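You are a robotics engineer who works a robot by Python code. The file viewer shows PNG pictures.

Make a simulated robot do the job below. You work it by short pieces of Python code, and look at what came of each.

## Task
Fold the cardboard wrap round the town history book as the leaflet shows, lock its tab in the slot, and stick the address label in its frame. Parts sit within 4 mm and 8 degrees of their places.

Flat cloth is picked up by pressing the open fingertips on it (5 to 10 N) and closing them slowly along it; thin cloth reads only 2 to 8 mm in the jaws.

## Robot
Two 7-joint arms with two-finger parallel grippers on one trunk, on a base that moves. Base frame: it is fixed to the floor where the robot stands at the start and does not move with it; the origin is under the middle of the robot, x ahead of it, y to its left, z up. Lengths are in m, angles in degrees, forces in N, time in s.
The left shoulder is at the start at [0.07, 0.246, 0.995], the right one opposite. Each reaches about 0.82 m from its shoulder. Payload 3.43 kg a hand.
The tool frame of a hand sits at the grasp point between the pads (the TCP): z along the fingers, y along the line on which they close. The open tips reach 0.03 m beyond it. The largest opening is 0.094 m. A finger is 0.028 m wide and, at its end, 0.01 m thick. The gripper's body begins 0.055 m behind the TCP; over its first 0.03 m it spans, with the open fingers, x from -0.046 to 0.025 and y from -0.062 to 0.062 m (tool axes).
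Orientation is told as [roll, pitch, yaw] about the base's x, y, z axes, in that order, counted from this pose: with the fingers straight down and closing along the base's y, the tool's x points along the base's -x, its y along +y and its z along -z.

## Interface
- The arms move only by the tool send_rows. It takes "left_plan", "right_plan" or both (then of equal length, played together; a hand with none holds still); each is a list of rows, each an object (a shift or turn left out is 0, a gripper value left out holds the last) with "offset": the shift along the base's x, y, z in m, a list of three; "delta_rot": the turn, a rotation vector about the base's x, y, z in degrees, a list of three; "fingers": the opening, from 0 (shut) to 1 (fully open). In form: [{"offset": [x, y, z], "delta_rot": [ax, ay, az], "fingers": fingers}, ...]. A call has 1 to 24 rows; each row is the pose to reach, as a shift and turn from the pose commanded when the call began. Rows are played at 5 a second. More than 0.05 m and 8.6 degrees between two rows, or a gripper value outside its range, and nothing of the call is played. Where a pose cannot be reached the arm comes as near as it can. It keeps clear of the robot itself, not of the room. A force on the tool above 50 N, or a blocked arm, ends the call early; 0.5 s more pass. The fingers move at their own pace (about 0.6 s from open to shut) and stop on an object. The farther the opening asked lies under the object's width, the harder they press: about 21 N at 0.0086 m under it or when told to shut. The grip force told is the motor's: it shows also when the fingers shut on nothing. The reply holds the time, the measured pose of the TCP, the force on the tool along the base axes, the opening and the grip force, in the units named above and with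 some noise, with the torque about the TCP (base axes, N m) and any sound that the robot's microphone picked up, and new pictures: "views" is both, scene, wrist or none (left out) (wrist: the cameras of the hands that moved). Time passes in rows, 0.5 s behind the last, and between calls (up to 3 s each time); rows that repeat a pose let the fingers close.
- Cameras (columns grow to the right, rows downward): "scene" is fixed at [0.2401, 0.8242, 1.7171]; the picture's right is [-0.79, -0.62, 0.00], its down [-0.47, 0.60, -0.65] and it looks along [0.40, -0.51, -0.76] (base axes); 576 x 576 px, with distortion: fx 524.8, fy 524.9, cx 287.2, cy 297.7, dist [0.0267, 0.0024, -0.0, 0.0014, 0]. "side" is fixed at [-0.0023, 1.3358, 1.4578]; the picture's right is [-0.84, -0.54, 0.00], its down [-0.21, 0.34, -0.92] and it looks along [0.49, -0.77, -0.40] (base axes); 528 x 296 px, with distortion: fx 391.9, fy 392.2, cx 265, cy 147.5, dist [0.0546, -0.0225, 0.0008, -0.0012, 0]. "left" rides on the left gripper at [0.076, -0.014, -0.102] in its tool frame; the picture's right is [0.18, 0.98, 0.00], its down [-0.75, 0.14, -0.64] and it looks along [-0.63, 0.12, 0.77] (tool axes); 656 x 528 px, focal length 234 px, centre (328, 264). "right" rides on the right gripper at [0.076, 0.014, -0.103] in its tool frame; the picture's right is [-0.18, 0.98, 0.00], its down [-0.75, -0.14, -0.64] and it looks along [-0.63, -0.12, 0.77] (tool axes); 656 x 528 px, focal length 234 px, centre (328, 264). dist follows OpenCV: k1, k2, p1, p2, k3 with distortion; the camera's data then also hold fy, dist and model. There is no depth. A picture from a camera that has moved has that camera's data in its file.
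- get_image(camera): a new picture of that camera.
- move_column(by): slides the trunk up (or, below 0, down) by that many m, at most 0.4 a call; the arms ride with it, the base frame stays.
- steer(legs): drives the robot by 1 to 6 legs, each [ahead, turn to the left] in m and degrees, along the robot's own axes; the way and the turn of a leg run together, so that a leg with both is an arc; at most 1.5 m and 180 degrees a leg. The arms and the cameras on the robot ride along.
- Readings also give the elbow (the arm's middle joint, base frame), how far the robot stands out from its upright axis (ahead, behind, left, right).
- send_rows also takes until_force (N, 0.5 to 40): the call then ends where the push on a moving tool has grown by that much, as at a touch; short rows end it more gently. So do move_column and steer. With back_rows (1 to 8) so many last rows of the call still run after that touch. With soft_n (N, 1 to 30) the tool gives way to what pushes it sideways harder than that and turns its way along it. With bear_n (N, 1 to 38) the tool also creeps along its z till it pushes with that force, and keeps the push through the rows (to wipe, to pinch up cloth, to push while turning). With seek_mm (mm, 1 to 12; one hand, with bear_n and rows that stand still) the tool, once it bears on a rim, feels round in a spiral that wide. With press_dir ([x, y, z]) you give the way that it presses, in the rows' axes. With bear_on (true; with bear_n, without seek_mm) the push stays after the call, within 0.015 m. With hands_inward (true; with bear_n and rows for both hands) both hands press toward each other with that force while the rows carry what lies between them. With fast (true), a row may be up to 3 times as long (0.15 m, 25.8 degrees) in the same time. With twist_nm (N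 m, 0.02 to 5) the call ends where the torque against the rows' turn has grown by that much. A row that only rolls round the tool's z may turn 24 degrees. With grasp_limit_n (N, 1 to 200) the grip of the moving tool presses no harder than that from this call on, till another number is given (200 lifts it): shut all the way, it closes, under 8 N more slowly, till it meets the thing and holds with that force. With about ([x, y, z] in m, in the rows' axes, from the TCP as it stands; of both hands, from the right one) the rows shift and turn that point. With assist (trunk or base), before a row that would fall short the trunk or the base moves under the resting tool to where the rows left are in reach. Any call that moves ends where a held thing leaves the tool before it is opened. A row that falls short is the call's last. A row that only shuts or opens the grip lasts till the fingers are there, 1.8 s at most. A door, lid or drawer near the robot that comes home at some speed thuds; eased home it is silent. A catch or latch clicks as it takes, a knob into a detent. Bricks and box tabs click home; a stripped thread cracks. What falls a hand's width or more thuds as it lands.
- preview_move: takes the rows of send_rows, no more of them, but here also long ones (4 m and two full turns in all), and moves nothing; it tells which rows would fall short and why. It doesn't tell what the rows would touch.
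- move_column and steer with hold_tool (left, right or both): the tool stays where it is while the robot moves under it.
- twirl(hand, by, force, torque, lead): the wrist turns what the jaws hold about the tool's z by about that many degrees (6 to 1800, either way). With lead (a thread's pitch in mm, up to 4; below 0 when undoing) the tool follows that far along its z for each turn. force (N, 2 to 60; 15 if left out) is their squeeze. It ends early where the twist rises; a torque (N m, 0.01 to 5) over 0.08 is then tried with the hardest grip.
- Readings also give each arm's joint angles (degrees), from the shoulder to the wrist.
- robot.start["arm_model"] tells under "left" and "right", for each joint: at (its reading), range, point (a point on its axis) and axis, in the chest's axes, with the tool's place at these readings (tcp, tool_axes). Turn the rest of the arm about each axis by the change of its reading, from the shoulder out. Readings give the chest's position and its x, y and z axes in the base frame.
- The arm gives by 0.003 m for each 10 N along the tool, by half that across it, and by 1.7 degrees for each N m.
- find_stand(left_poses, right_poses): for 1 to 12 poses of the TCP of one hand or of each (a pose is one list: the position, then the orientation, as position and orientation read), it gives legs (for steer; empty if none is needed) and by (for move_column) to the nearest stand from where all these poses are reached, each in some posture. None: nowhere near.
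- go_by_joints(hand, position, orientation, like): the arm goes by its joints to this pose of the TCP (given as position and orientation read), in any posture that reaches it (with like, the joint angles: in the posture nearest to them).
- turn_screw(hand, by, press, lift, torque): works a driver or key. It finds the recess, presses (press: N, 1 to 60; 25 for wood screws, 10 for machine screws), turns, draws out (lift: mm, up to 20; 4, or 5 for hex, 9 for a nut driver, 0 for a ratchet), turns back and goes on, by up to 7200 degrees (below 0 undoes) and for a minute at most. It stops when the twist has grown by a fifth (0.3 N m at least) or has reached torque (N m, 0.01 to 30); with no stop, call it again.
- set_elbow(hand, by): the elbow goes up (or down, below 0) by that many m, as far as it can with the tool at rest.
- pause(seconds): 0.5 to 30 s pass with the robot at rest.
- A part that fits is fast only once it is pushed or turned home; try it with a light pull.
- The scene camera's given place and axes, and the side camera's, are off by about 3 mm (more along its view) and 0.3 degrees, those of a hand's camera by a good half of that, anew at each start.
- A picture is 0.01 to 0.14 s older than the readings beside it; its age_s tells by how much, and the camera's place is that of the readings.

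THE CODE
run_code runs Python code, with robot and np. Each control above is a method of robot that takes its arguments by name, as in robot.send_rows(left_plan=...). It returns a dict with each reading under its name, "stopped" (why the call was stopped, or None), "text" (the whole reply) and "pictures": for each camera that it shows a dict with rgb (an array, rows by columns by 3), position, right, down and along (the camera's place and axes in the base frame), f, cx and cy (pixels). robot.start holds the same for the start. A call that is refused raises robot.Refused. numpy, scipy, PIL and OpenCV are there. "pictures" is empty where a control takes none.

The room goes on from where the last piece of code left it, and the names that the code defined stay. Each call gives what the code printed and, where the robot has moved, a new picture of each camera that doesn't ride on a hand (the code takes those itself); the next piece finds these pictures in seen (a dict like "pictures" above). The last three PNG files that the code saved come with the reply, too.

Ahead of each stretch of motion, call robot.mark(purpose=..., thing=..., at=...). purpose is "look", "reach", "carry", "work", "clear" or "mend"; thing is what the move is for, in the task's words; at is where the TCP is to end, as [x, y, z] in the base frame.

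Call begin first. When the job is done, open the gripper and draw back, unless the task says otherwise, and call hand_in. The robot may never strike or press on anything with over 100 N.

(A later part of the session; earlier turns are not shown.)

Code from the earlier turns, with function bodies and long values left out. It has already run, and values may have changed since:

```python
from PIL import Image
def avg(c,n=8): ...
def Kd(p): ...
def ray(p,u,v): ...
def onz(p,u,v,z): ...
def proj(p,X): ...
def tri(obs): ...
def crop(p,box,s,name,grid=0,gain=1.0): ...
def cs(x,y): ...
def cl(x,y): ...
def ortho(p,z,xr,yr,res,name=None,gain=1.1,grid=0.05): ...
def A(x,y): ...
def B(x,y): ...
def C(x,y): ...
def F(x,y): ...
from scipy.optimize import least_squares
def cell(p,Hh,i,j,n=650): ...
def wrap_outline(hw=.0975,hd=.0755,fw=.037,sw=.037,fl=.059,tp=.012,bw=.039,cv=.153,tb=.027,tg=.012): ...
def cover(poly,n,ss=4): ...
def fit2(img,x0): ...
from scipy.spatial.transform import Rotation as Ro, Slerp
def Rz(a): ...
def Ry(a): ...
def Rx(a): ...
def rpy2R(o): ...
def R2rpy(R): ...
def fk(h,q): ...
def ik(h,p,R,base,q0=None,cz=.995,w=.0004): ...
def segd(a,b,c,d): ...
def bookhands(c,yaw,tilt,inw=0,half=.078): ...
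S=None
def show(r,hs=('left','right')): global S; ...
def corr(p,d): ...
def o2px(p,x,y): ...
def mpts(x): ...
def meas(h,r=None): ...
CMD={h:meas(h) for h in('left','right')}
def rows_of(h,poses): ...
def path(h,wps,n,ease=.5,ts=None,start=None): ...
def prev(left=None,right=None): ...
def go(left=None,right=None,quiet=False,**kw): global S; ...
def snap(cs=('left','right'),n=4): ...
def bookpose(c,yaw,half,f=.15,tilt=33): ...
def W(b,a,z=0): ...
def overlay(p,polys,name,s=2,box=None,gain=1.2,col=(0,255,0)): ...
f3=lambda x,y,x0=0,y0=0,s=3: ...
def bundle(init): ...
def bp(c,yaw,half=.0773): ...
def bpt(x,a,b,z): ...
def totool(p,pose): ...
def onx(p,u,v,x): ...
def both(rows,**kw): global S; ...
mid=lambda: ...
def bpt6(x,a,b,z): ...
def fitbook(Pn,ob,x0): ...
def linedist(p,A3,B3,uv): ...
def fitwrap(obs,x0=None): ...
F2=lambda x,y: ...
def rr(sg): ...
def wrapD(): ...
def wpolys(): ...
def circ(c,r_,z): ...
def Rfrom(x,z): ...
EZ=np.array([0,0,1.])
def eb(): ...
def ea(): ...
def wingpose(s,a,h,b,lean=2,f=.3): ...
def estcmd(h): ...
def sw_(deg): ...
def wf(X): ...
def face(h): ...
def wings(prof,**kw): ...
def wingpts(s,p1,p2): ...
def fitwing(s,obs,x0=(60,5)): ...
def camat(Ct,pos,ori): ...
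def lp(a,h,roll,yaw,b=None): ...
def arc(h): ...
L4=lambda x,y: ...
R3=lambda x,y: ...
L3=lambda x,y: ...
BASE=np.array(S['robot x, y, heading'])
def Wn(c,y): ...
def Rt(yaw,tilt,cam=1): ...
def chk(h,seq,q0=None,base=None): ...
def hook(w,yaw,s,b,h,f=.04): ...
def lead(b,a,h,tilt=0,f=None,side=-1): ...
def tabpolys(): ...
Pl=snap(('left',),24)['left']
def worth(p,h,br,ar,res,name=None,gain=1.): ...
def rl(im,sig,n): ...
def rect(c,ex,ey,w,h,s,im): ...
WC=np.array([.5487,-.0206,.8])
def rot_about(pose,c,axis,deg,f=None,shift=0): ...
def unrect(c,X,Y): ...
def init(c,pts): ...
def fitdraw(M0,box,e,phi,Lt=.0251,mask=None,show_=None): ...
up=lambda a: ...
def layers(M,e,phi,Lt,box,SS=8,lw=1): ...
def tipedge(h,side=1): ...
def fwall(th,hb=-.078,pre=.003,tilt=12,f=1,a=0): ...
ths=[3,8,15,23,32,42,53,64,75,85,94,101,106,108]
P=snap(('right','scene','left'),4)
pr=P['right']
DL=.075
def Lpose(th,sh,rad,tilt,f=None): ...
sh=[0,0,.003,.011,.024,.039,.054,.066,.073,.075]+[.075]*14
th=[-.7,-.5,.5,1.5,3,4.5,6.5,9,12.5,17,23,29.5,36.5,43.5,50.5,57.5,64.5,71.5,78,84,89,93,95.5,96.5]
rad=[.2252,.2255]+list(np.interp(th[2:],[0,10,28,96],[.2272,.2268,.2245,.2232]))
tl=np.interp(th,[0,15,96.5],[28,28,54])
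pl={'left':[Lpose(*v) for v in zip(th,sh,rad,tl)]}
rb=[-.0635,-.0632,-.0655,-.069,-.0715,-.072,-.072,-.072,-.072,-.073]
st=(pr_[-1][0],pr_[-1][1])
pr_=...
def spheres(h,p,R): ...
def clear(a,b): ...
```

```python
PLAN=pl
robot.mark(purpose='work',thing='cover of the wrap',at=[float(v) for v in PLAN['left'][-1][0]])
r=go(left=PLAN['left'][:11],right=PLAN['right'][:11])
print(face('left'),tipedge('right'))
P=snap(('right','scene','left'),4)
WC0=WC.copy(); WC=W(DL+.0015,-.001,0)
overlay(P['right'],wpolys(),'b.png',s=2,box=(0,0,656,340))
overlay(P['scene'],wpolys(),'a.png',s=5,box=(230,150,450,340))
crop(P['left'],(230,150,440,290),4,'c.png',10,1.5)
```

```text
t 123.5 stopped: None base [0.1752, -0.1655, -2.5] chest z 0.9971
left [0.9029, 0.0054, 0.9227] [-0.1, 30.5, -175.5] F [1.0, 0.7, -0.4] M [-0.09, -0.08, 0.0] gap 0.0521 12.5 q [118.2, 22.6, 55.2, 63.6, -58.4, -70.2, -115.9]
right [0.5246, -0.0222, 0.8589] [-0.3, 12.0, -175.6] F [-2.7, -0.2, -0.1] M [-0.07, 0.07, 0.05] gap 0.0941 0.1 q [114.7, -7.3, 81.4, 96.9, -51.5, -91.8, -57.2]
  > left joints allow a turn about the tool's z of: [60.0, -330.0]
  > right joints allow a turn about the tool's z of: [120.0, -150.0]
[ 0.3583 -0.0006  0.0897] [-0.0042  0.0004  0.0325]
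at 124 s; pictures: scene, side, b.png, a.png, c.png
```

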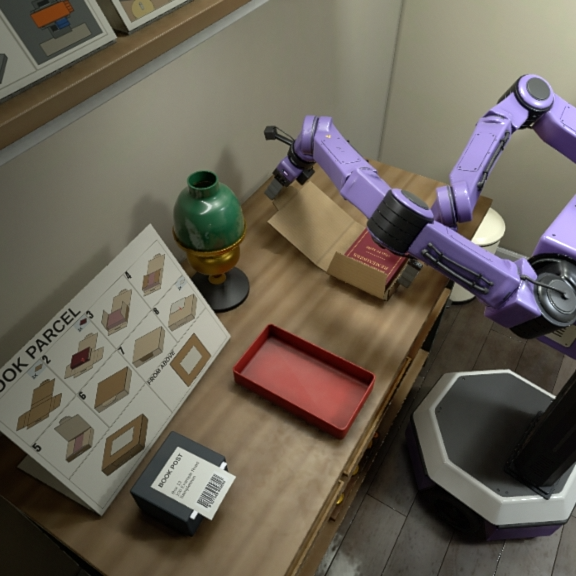

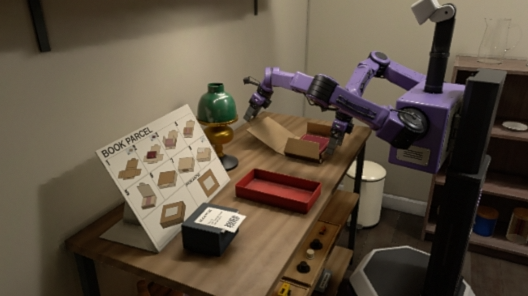

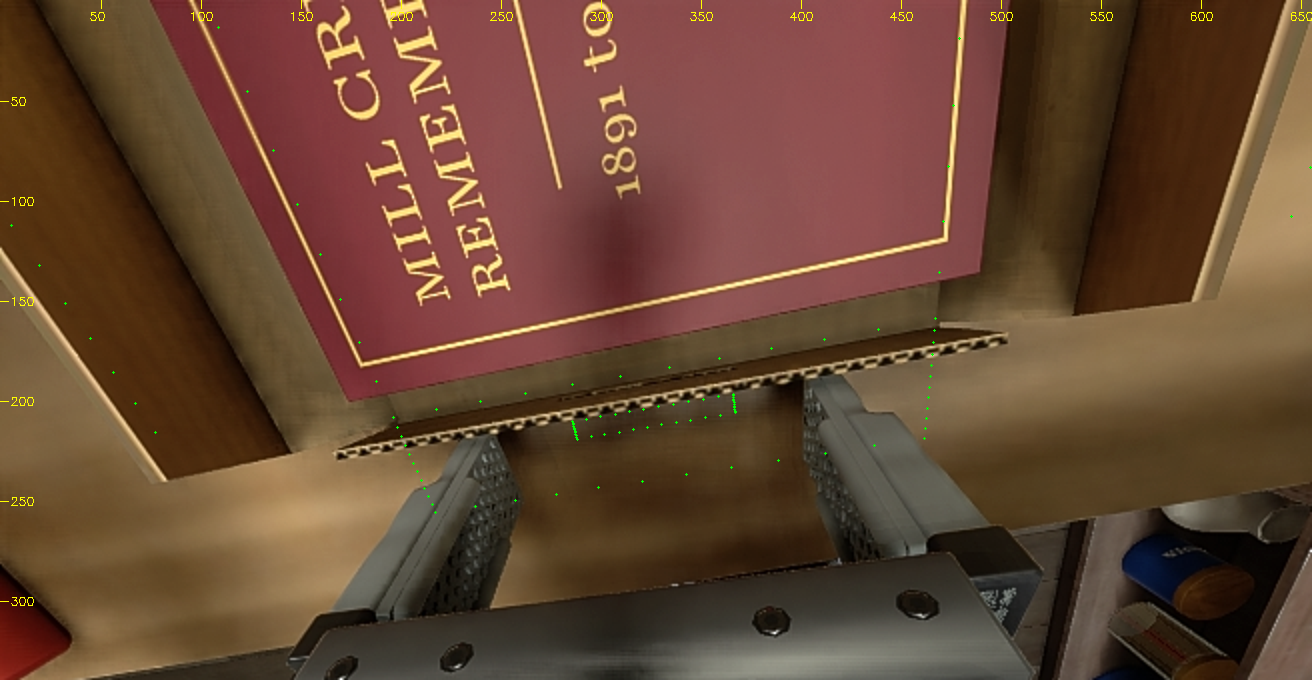

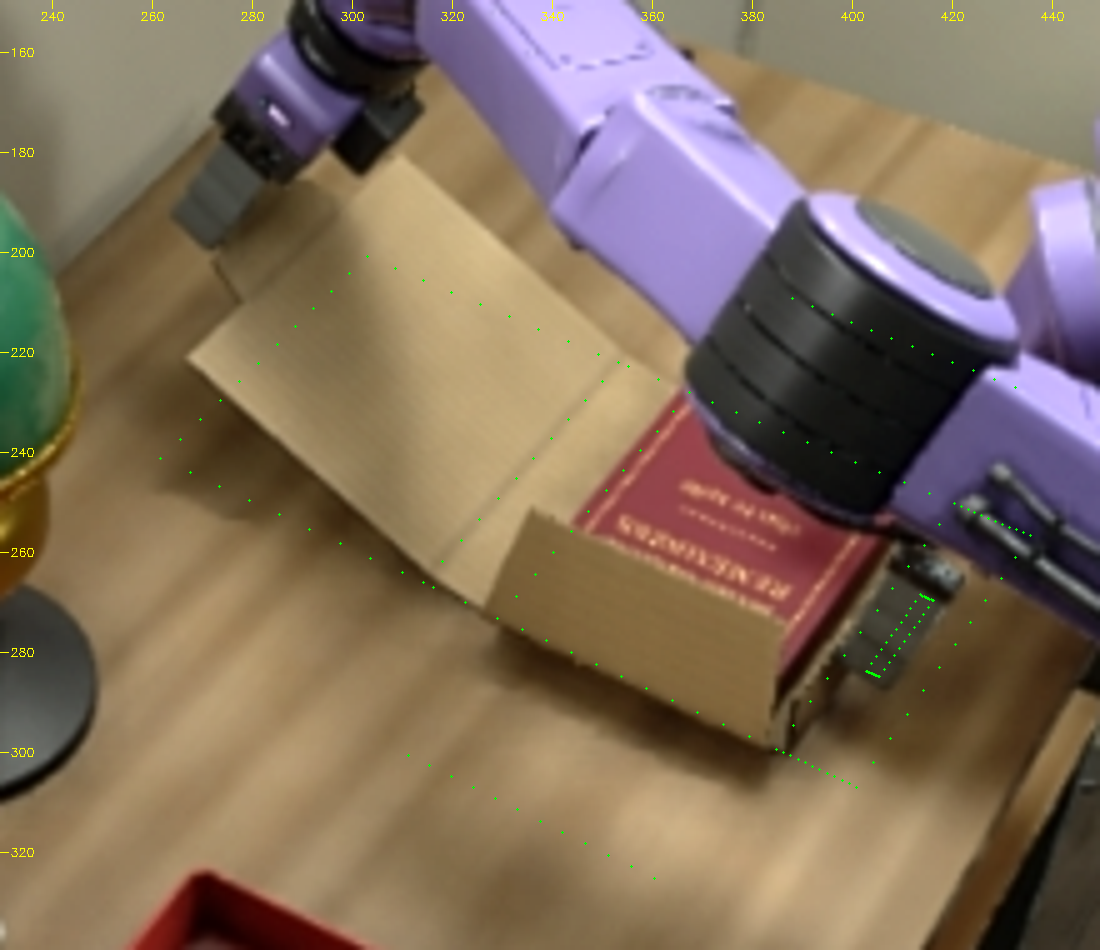

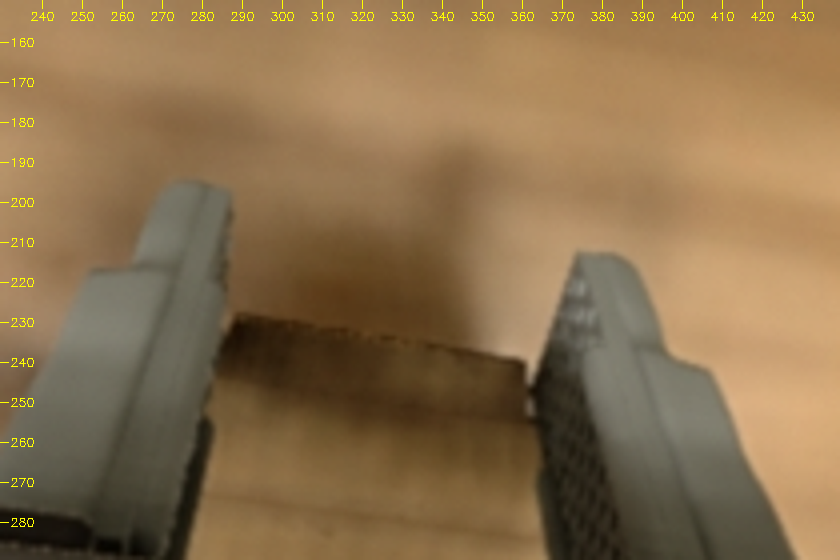

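```python
Pl2=snap(('left',),20)['left']
a=crop(Pl2,(270,215,380,295),10,'a.png',5,2.0)
b=crop(Pl,(270,190,380,270),10,'b.png',5,1.5)
Image.fromarray(np.vstack([a,b])).save('a.png')
col=Pl2['rgb'].astype(float).mean(2)
print([(v,round(float(np.mean([col[int(round(v+(u-325)*.145)),u] for u in range(300,350)])),1)) for v in range(228,284,1)])
```

```text
[(228, 43.2), (229, 43.1), (230, 43.1), (231, 43.2), (232, 43.3), (233, 39.5), (234, 33.1), (235, 32.4), (236, 32.9), (237, 32.9), (238, 33.5), (239, 34.2), (240, 34.8), (241, 35.5), (242, 35.9), (243, 35.9), (244, 35.5), (245, 35.2), (246, 34.8), (247, 34.1), (248, 33.4), (249, 32.3), (250, 31.5), (251, 32.9), (252, 34.5), (253, 35.7), (254, 37.4), (255, 39.8), (256, 42.5), (257, 44.9), (258, 47.1), (259, 48.9), (260, 50.7), (261, 52.5), (262, 54.0), (263, 55.5), (264, 57.1), (265, 58.8), (266, 60.6), (267, 62.0), (268, 63.2), (269, 64.2), (270, 65.1), (271, 66.3), (272, 67.6), (273, 68.1), (274, 67.7), (275, 67.0), (276, 66.3), (277, 65.4), (278, 63.5), (279, 61.0), (280, 61.9), (281, 64.6), (282, 66.4), (283, 67.9)]
at 124 s; pictures: b.png, a.png
```

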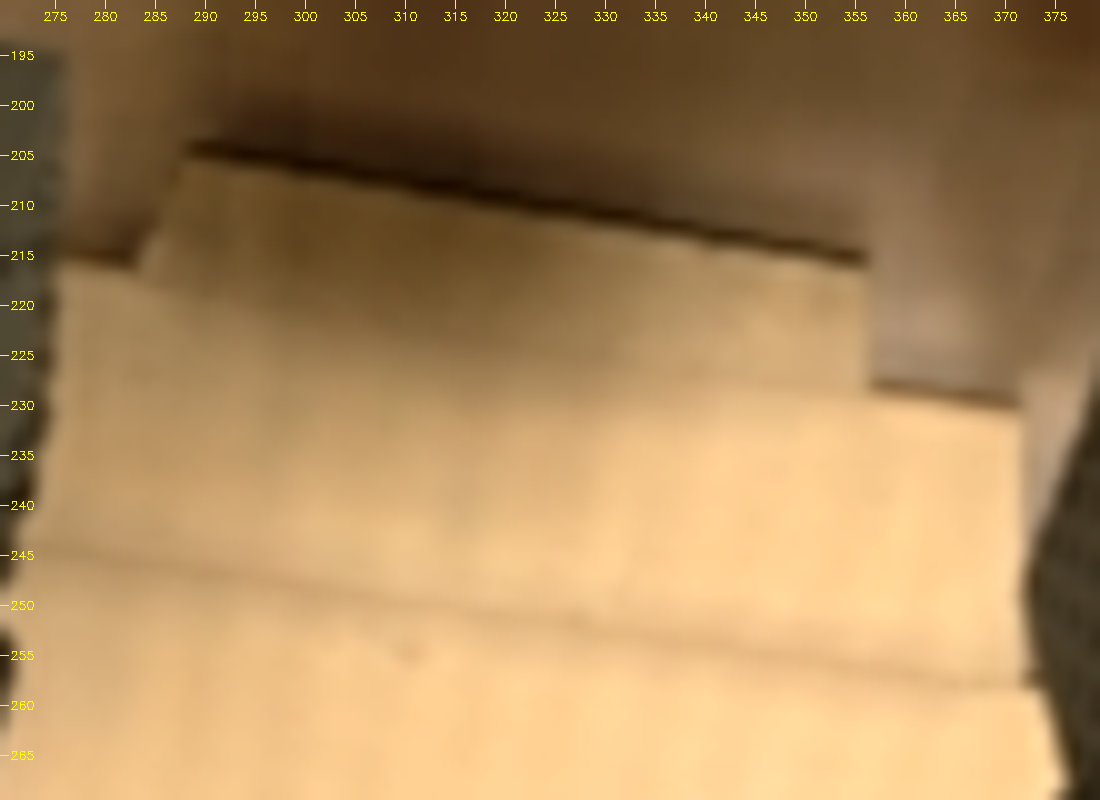

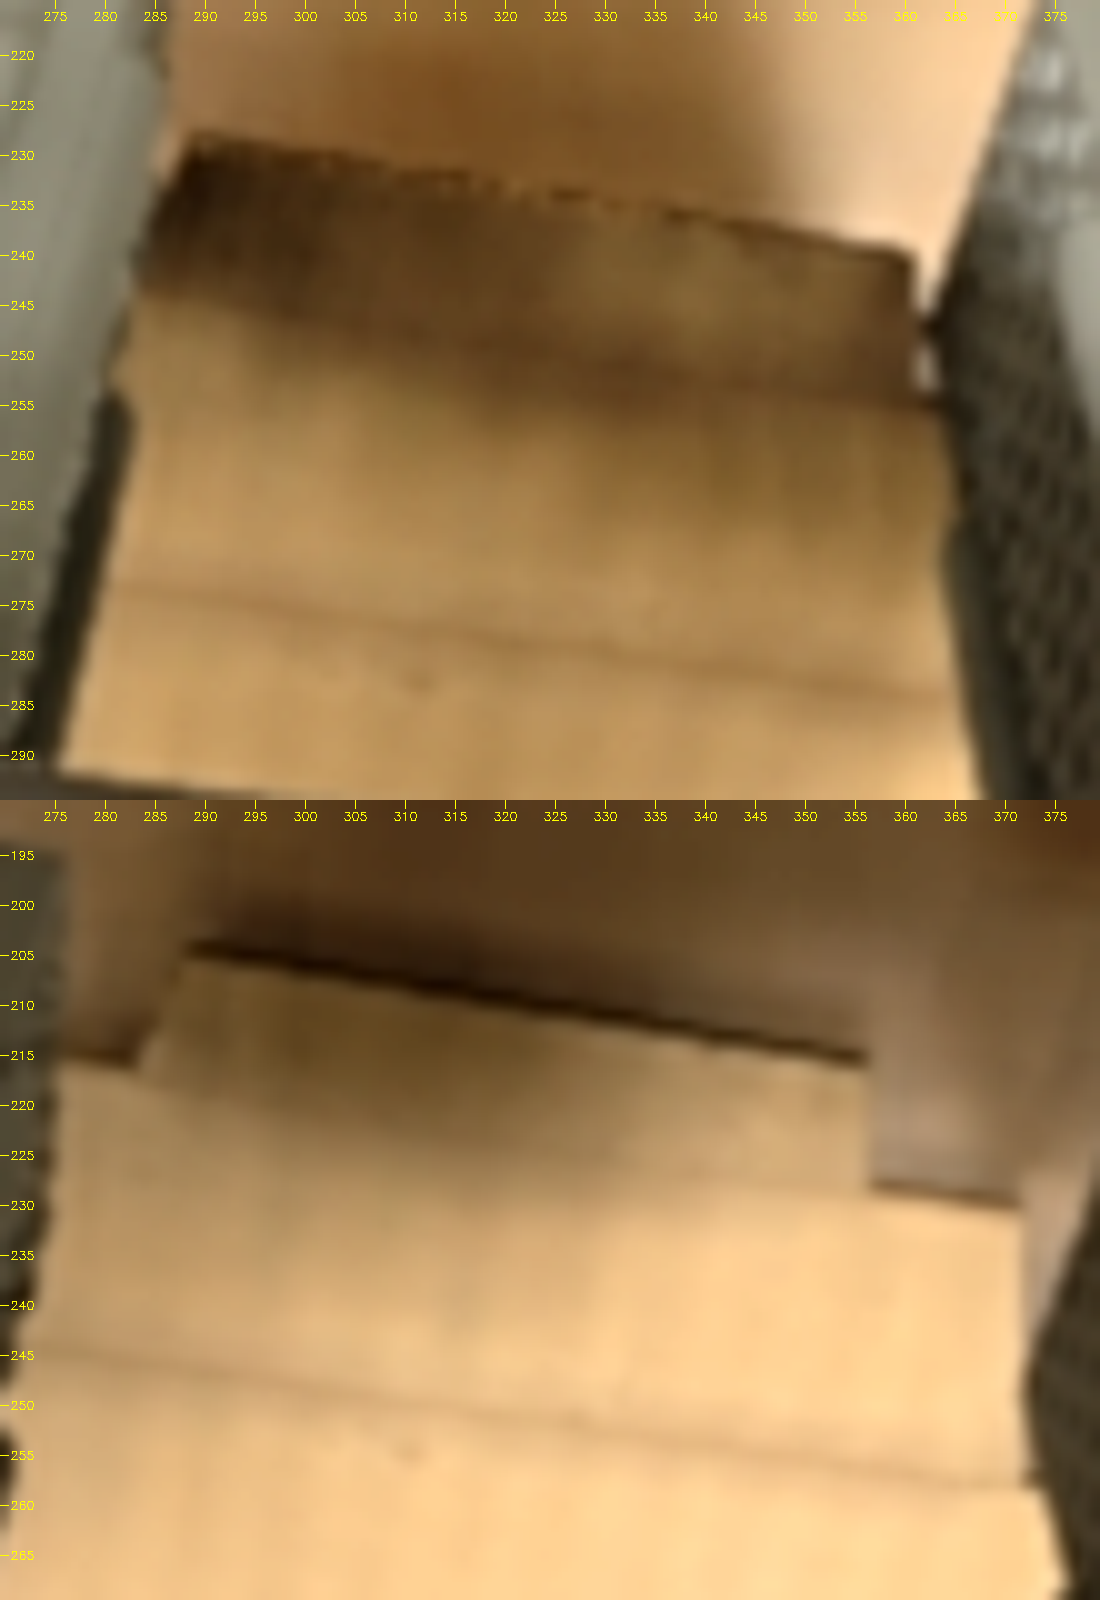

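```python
r=go(left=PLAN['left'][11:],right=PLAN['right'][11:])
print(face('left'),tipedge('right'))
P=snap(('right','scene','left','side'),5)
overlay(P['right'],wpolys(),'b.png',s=2,box=(0,0,656,340))
overlay(P['scene'],wpolys(),'a.png',s=5,box=(260,130,480,340))
crop(P['left'],(230,150,440,290),5,'c.png',10,1.5)
```

```text
t 126.7 stopped: None base [0.1752, -0.1655, -2.5] chest z 0.9941
left [0.6557, -0.0126, 1.0559] [0.1, 54.0, -175.4] F [1.3, -0.5, 4.7] M [0.03, -0.14, 0.08] gap 0.051 12.1 q [154.5, 49.8, 60.3, 130.2, -73.8, -88.9, -69.2]
right [0.5243, -0.1994, 0.9275] [0.0, 32.0, -175.2] F [-0.5, -0.4, -0.2] M [-0.03, -0.03, 0.0] gap 0.0941 0.0 q [128.4, 29.4, 82.6, 135.9, -61.4, -95.1, -51.2]
  > left joints allow a turn about the tool's z of: [100.0, -240.0]
  > right joints allow a turn about the tool's z of: [240.0, -150.0]
[0.0468 0.001  0.2269] [-0.0865 -0.1752  0.1095]
at 127 s; pictures: scene, side, b.png, a.png, c.png
```

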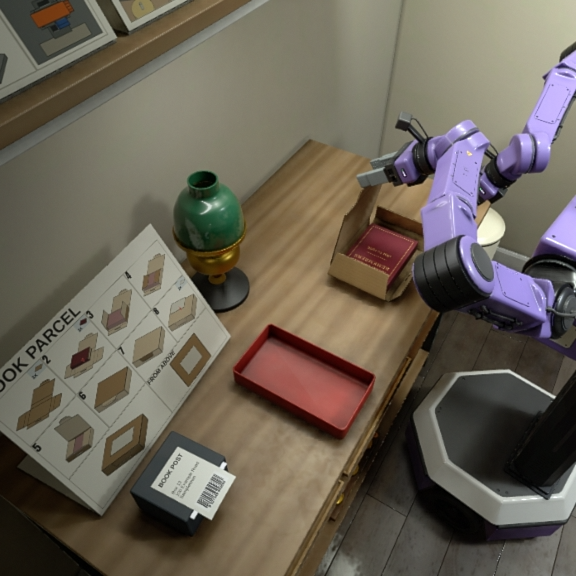

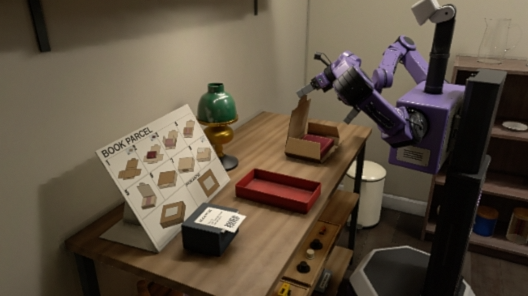

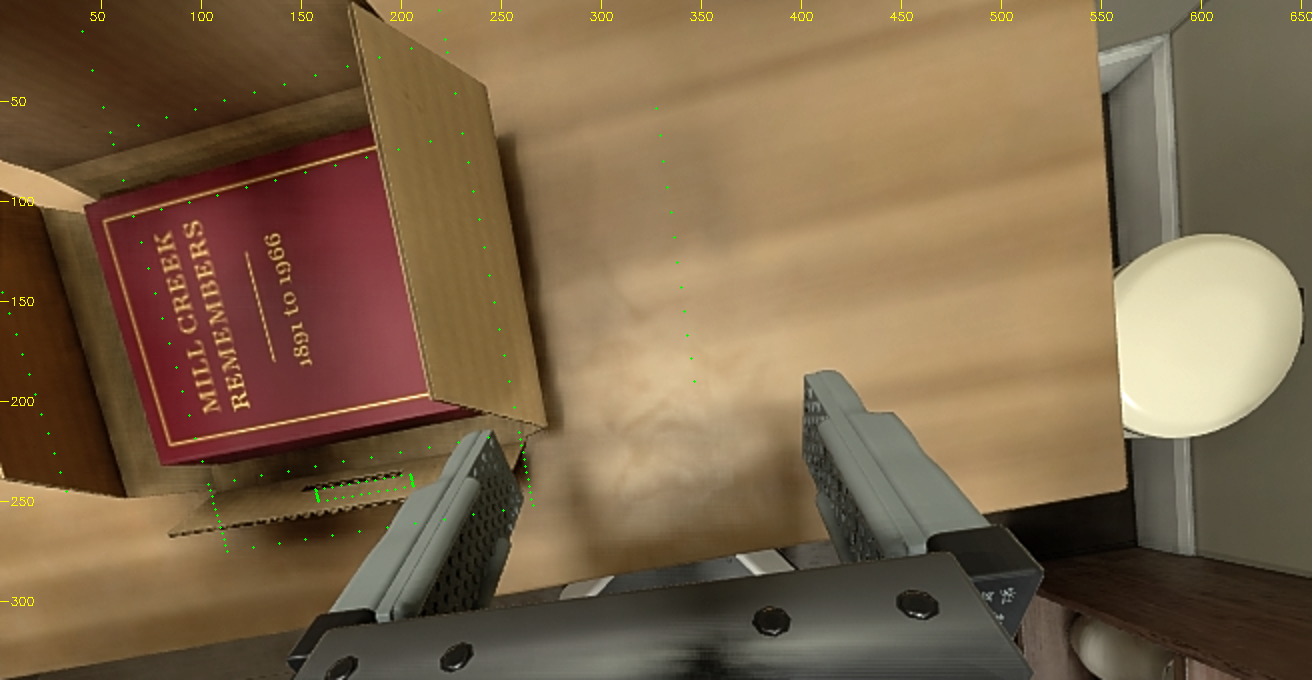

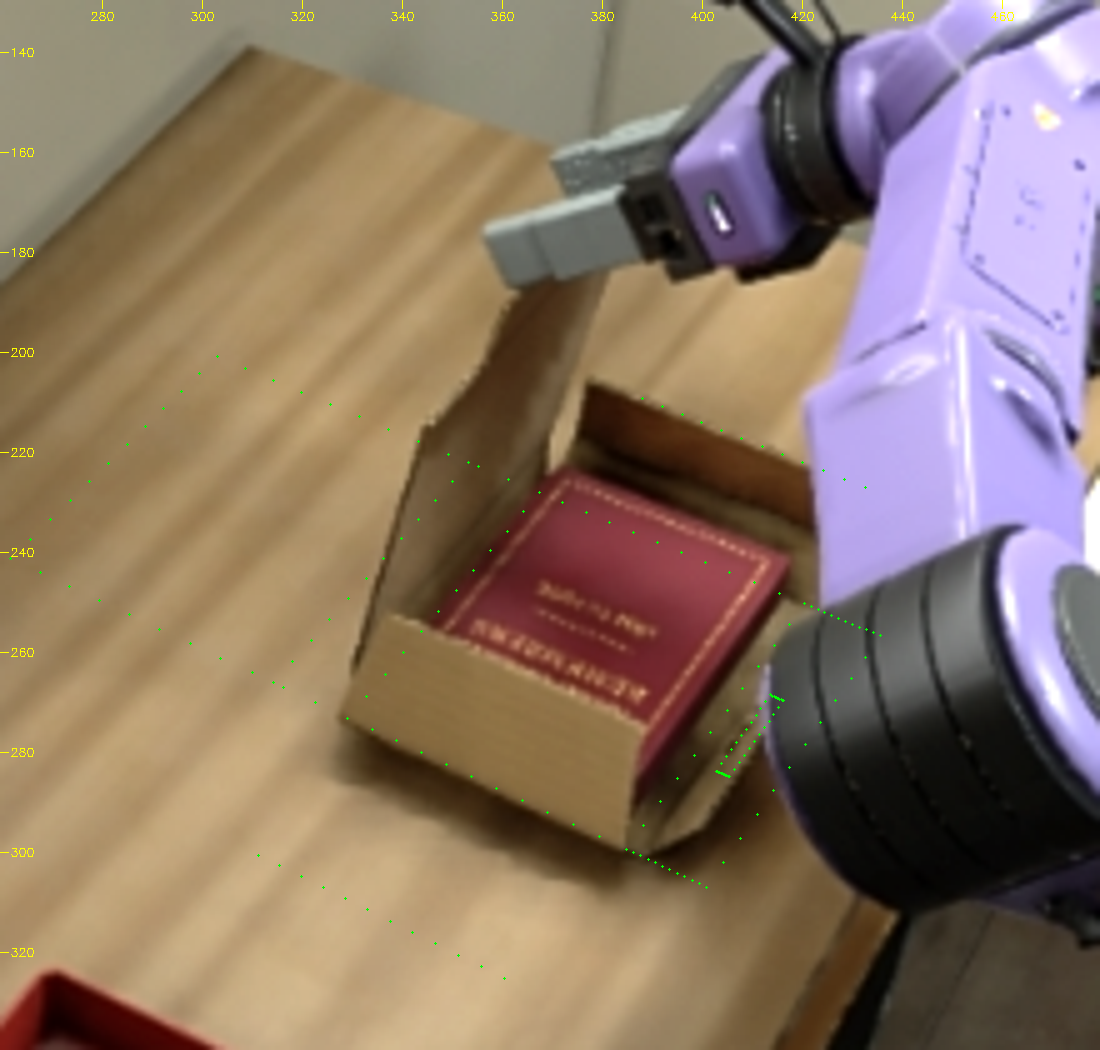

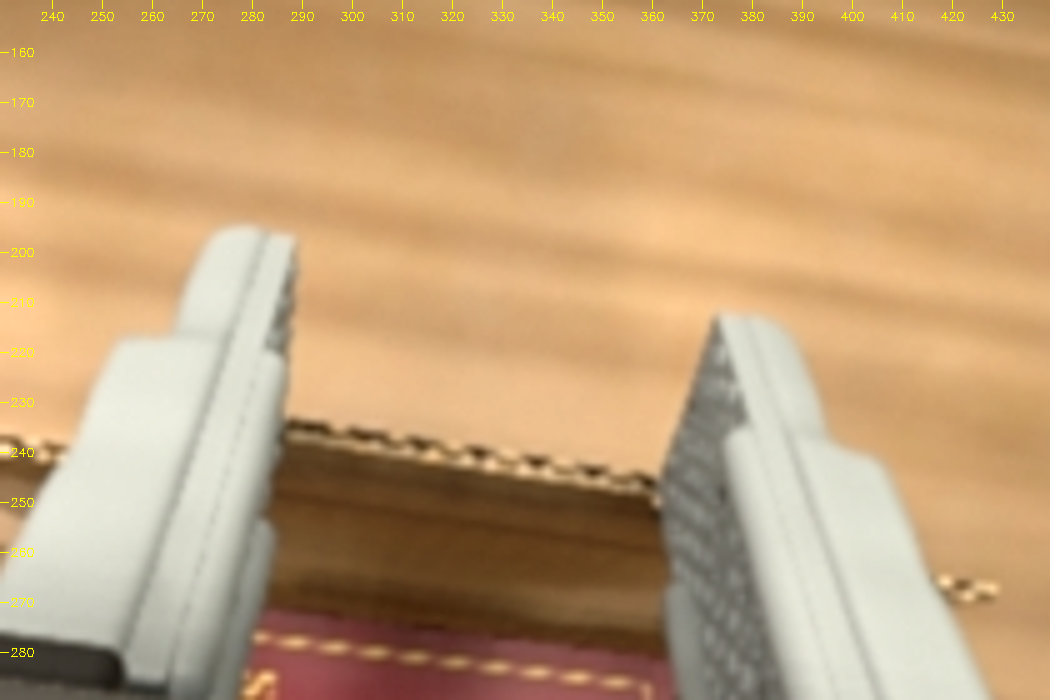

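```python
def chain(t1,t2,t3,t4=None,h0=.0015,cv=.158):
    """absolute angles from +b; returns (b,h) of base crease, cover crease, tab crease, shoulder, tongue tip"""
    t4=t3 if t4 is None else t4
    q=[np.array([.0735,h0])]
    for L,t in zip((.0419,cv,.0253,.0103),(t1,t2,t3,t4)): q.append(q[-1]+L*np.array([np.cos(np.radians(t)),np.sin(np.radians(t))]))
    return q
def cpolys(*t,**k):
    q=chain(*t,**k); g=lambda i,a:W(q[i][0],a,q[i][1])
    return [[g(0,.096),g(1,.096),g(2,.096),g(2,-.096),g(1,-.096),g(0,-.096)],[g(1,.096),g(1,-.096)],[g(2,.048),g(3,.04),g(3,.027),g(4,.0246),g(4,-.0246),g(3,-.027),g(3,-.04),g(2,-.048)]]
def cpt(t,i,a,**k): q=chain(*t,**k); return W(q[i][0],a,q[i][1])
def dline(p,A,B,uv):
    a,b=proj(p,[A,B]); d=(b-a)/np.linalg.norm(b-a); return d[0]*(uv[1]-a[1])-d[1]*(uv[0]-a[0])
def f(t):
    return np.r_[proj(P['scene'],cpt(t,2,.096))[0]-f3(426,428,260,130,5),
      proj(P['right'],cpt(t,1,.096))[0]-f3(50,172,0,0,2),dline(P['right'],cpt(t,1,.09),cpt(t,1,-.05),f3(355,88,0,0,2)),
      proj(P['left'],cpt(t,2,-.096))[0]-f3(997,592,230,150,5),dline(P['left'],cpt(t,2,.09),cpt(t,2,-.09),f3(30,450,230,150,5)),
      dline(P['left'],cpt(t,4,.02),cpt(t,4,-.02),f3(470,458,230,150,5))]
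s=least_squares(f,[80,100,102]); print(s.x.round(1),s.fun.round(1)); TC=s.x; print(np.round(chain(*TC),4))
overlay(P['side'],cpolys(*TC),'a.png',s=9,box=(270,70,370,170))
overlay(P['scene'],cpolys(*TC),'b.png',s=7,box=(310,160,430,300))
```

```text
[94.1 98.6 95.9] [  1.3  -2.1 -10.6   3.1  -0.6   4.9   1.5   1.   -0. ]
[[0.0735 0.0015]
 [0.0705 0.0433]
 [0.047  0.1995]
 [0.0444 0.2247]
 [0.0433 0.2349]]
at 127 s; pictures: a.png, b.png
```

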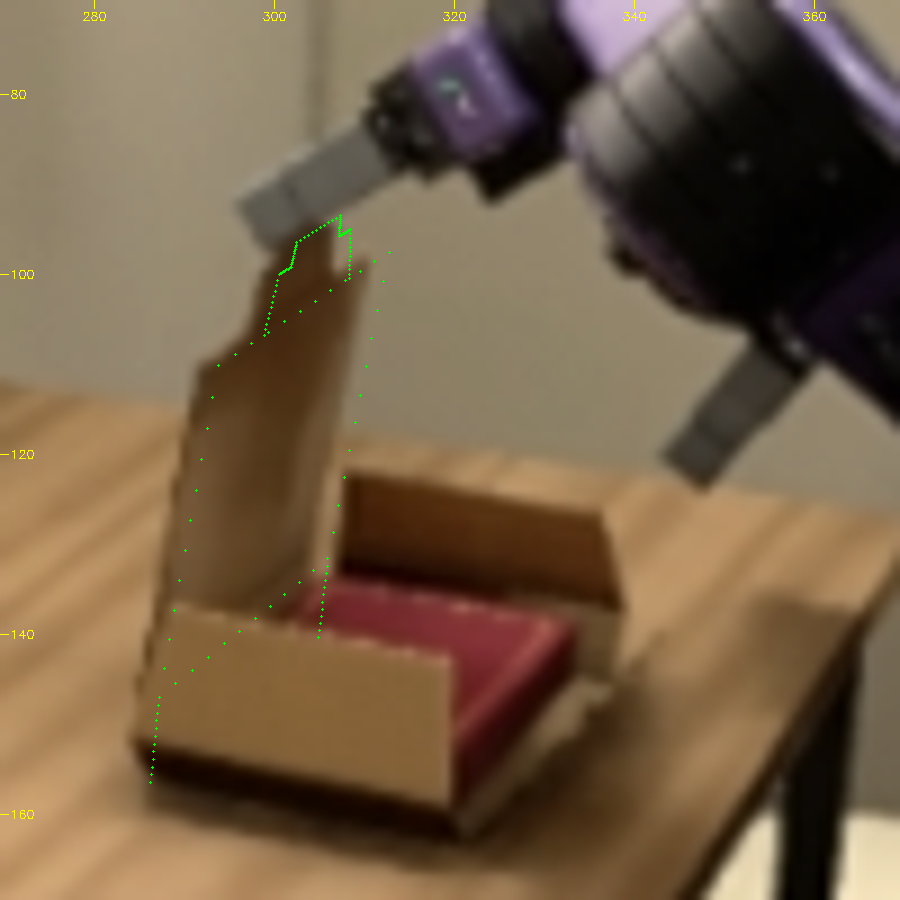

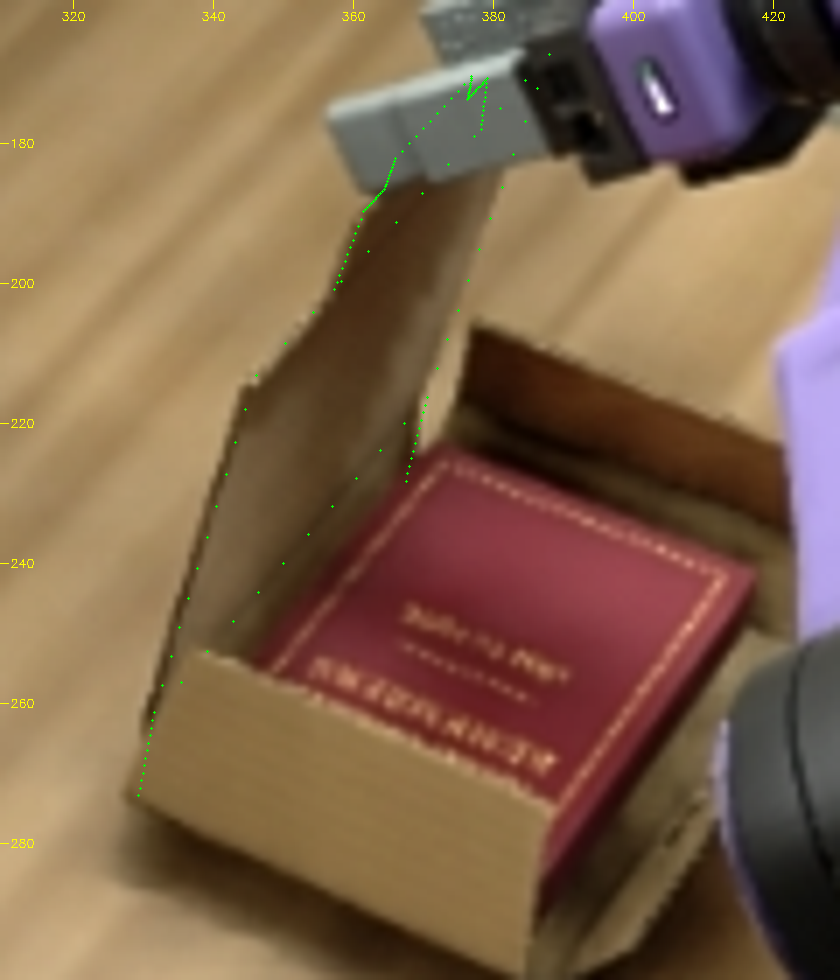

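```python
def bh(b,h): return eb()*b+EZ*h
TA=97.5; up_=bh(np.cos(np.radians(TA)),np.sin(np.radians(TA)))
Rc=Rfrom(up_,ea())
def clampR(atip,f,b=.0462,h=.2085): return (W(b,atip-.03,h),Rc,f)
print(np.degrees(Ro.from_matrix(Rc@CMD['right'][1].T).magnitude()))
Rm=Slerp([0,1],Ro.from_matrix([CMD['right'][1],Rc]))(.6).as_matrix()
pl=path('right',[(W(0.0,-.195,.185),Rm,.35),clampR(-.115,.35),clampR(-.056,.35)],20,ease=.3,ts=[.45,.8,1])
prev(right=pl)
print([round(float(clear(CMD['left'],b)),3) for b in pl[8:]])
for p,R,f in pl[6:]: print(wf(p+R@[0,0,.03]).round(3),end=' ')
chk('right',[(i,*pl[i][:2]) for i in(4,9,14,19)]);
```

```text
107.01687689550708
preview: right hand would fall short: row 11, 12, 13, 14, 15, 16, 17, 18, 19, 20 (row 11: joint 3, 7 at its end (1 is at the shoulder); short by 0.005 m and 3.0 degrees; another posture of the arm reaches the last pose; with assist the robot looks for a place from which the rows are in reach)
[0.142, 0.138, 0.132, 0.125, 0.117, 0.109, 0.101, 0.094, 0.082, 0.07, 0.057, 0.045]
[-0.005 -0.175  0.158] [ 0.005 -0.173  0.166] [ 0.014 -0.171  0.173] [ 0.022 -0.168  0.18 ] [ 0.03  -0.162  0.188] [ 0.037 -0.153  0.194] [ 0.042 -0.142  0.2  ] [ 0.046 -0.131  0.205] [ 0.047 -0.12   0.208] [ 0.047 -0.109  0.208] [ 0.047 -0.096  0.208] [ 0.048 -0.082  0.208] [ 0.047 -0.069  0.208] [ 0.046 -0.056  0.208] right 4 err 0.0000 q [115.  51.  86. 138. -91. -67. -92.] elbow [ 0.41 -0.63  1.08] wrist [ 0.48 -0.3   1.08]
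right 9 err 0.0000 q [  70.   55.  120.  124.  -75.  -41. -170.] elbow [ 0.4  -0.65  0.95] wrist [ 0.58 -0.38  1.05]
right 14 err 0.0000 q [ 115.   38.   62.   97. -162.   52. -129.] elbow [ 0.46 -0.58  1.08] wrist [ 0.69 -0.35  1.01]
right 19 err 0.0000 q [ 111.   29.   66.   93. -158.   48. -131.] elbow [ 0.48 -0.54  1.08] wrist [ 0.69 -0.29  1.01]
at 127 s; pictures: scene, side
```

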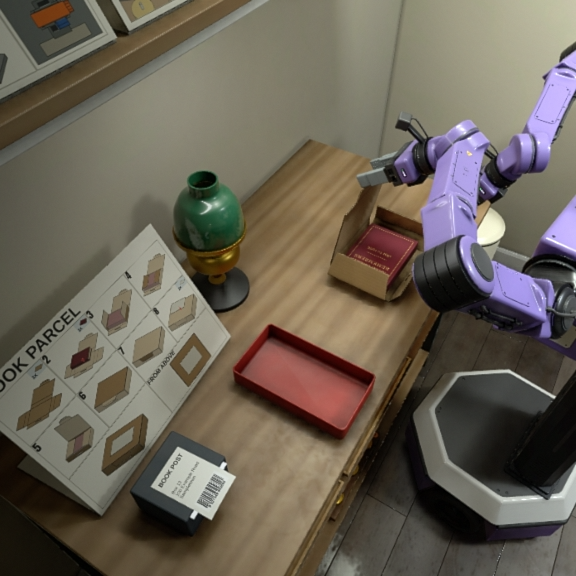

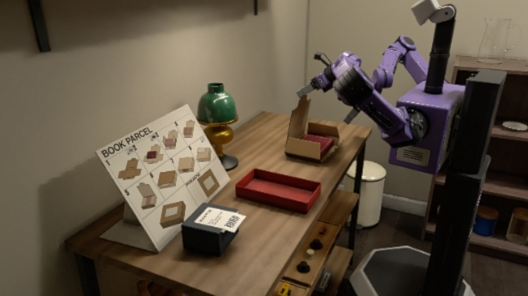

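```python
def Rslant(sl,cam=1):
    t=np.radians(sl); return Rfrom(cam*up_,ea()*np.cos(t)-up_*np.sin(t))
def clampP(atip,hs,sl,f,cam=1,b0=.0444,h0=.2247):
    """upper tip corner at a=atip, hs below the shoulder"""
    R=Rslant(sl,cam); return (W(b0,atip,h0)-up_*hs-R@[cam*.014,0,.03],R,f)
for sl,cam in((0,1),(20,1),(35,1),(0,-1),(20,-1)):
  for mid in(0,1):
    R=Rslant(sl,cam)
    Rm=Slerp([0,1],Ro.from_matrix([CMD['right'][1],R]))(.6).as_matrix()
    if mid: Rm=Rslant(60,cam) if cam==1 else Rfrom(eb(),ea()-EZ*.8)
    pl=path('right',[(W(0.0,-.19,.2),Rm,.35),clampP(-.115,.003,sl,.35,cam),clampP(-.03,.003,sl,.35,cam)],22,ease=.2,ts=[.5,.8,1])
    print(sl,cam,mid,end=' '); prev(right=pl)
  q,e,pts=ik('right',*pl[-1][:2],BASE,[115,20,70,95,0,-55,30 if cam==1 else -130]); print('   ',q.round(0),e,pts[3].round(2))
```

```text
0 1 0 preview: right hand would fall short: row 13, 14, 15, 16, 17, 18, 19, 20, 21, 22 (row 13: joint 3, 7 at its end (1 is at the shoulder); short by 0.004 m and 3.0 degrees; another posture of the arm reaches the last pose; with assist the robot looks for a place from which the rows are in reach)
0 1 1 preview: right hand would fall short: row 13, 14, 15, 16, 17, 18, 19, 20, 21, 22 (row 13: joint 3, 7 at its end (1 is at the shoulder); short by 0.005 m and 4.0 degrees; another posture of the arm reaches the last pose; with assist the robot looks for a place from which the rows are in reach)
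    [105.  27.  74.  91.  37. -42.  78.] 8.454898301559828e-07 [ 0.49 -0.53  1.06]
20 1 0 preview: right hand would fall short: row 15, 16, 17, 18, 19, 20, 21, 22 (row 15: joint 3, 7 at its end (1 is at the shoulder); short by 0.012 m and 7.0 degrees; another posture of the arm reaches the last pose; with assist the robot looks for a place from which the rows are in reach)
20 1 1 preview: right hand would fall short: row 14, 15, 16, 17, 18, 19, 20, 21, 22 (row 14: joint 3, 7 at its end (1 is at the shoulder); short by 0.006 m and 4.0 degrees; another posture of the arm reaches the last pose; with assist the robot looks for a place from which the rows are in reach)
    [126.  21.  59.  91.  31. -43.  96.] 1.5056448149740788e-06 [ 0.47 -0.5   1.15]
35 1 0 preview: right hand would fall short: row 17, 18, 19, 20, 21, 22 (row 17: joint 3, 7 at its end (1 is at the shoulder); short by 0.012 m and 7.0 degrees; another posture of the arm reaches the last pose; with assist the robot looks for a place from which the rows are in reach)
35 1 1 preview: right hand would fall short: row 16, 17, 18, 19, 20, 21, 22 (row 16: joint 3, 7 at its end (1 is at the shoulder); short by 0.012 m and 4.0 degrees; another posture of the arm reaches the last pose; with assist the robot looks for a place from which the rows are in reach)
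    [138.  13.  51.  87.  27. -49. 112.] 1.967388480554315e-06 [ 0.44 -0.46  1.2 ]
0 -1 0 preview: every row is in reach
0 -1 1 preview: every row is in reach
    [102.  27.  77.  91.  32. -41. -99.] 4.6519659802430096e-07 [ 0.5  -0.53  1.04]
20 -1 0 preview: every row is in reach
20 -1 1 preview: every row is in reach
    [124.  22.  62.  91.  25. -42. -80.] 1.0706506237699177e-06 [ 0.47 -0.51  1.14]
at 127 s; pictures: scene, side
```

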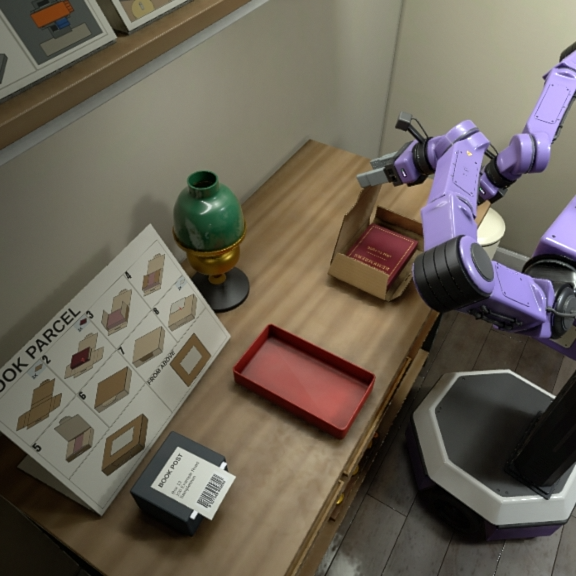

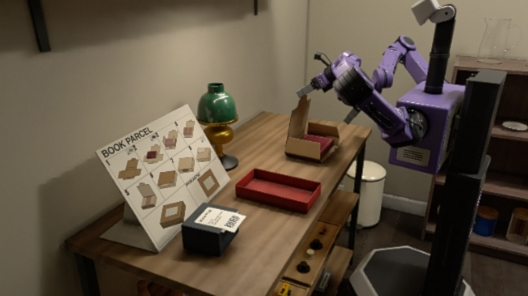

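```python
R=Rslant(8,-1)
print(np.degrees(Ro.from_matrix(R@CMD['right'][1].T).magnitude()))
Rm=Slerp([0,1],Ro.from_matrix([CMD['right'][1],R]))(.65).as_matrix()
pl=path('right',[(W(0.005,-.2,.2),Rm,.35),clampP(-.125,.003,8,.35,-1),clampP(-.058,.003,8,.35,-1)],22,ease=.25,ts=[.5,.8,1])
prev(right=pl)
print([round(float(np.degrees(Ro.from_matrix(pl[i+1][1]@pl[i][1].T).magnitude())),1) for i in range(21)])
for p,R,f in pl[2::2]: print(wf(p+R@[0,0,.03]).round(3),wf(p+R@[.078,.014,-.11]).round(3))
```

```text
129.94168999793536
preview: every row is in reach
[6.5, 6.9, 7.3, 7.6, 7.9, 8.2, 8.3, 8.5, 8.6, 8.6, 7.7, 7.7, 7.6, 7.5, 7.3, 7.1, 0.5, 0.0, 0.0, 0.0, 0.0]
[-0.07  -0.181  0.123] [-0.049 -0.232  0.274]
[-0.05  -0.183  0.138] [-0.013 -0.263  0.273]
[-0.031 -0.183  0.153] [ 0.018 -0.29   0.262]
[-0.013 -0.18   0.168] [ 0.04  -0.312  0.243]
[ 0.003 -0.177  0.181] [ 0.051 -0.326  0.218]
[ 0.021 -0.168  0.191] [ 0.055 -0.325  0.193]
[ 0.037 -0.149  0.201] [ 0.054 -0.306  0.17 ]
[ 0.046 -0.128  0.208] [ 0.041 -0.278  0.15 ]
[ 0.048 -0.103  0.208] [ 0.042 -0.253  0.149]
[ 0.048 -0.074  0.208] [ 0.041 -0.224  0.149]
at 127 s; pictures: scene, side
```

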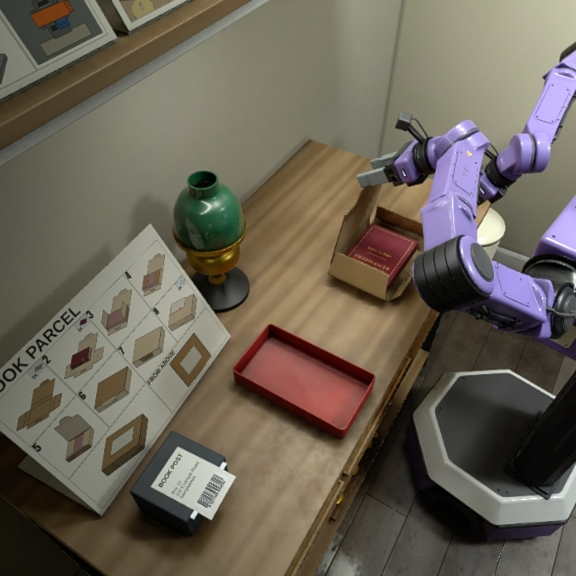

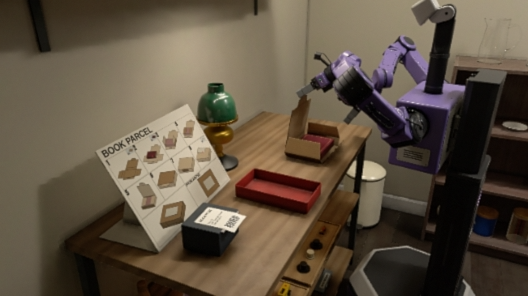

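```python
pl=path('right',[(W(0.005,-.2,.2),Rm,.35),clampP(-.125,.003,8,.35,-1),clampP(-.062,.003,8,.35,-1)],23,ease=.2,ts=[.5,.8,1])
robot.mark(purpose='reach',thing='tab of the wrap',at=[float(v) for v in pl[-1][0]])
r=go(right=pl); print(S['left_ft_force'])
P=snap(('right','left'),5)
overlay(P['right'],cpolys(*TC),'b.png',s=2,box=(0,0,656,400),gain=1.3)
crop(P['right'],(250,130,400,300),6,'a.png',10,1.5)
overlay(P['left'],cpolys(*TC),'c.png',s=3,box=(200,150,560,320),gain=1.3)
```

```text
t 131.7 stopped: None base [0.1752, -0.1655, -2.5] chest z 0.9963
right [0.6775, -0.1075, 1.0116] [-43.6, -78.8, 137.2] F [0.5, -0.2, 0.3] M [0.0, -0.02, 0.01] gap 0.0328 0.1 q [90.9, 34.6, 95.5, 94.7, -8.7, -44.0, -65.6]
  > right joints allow a turn about the tool's z of: [280.0, -140.0]
[0.5, 0.1, 6.2]
at 132 s; pictures: scene, side, b.png, a.png, c.png
```

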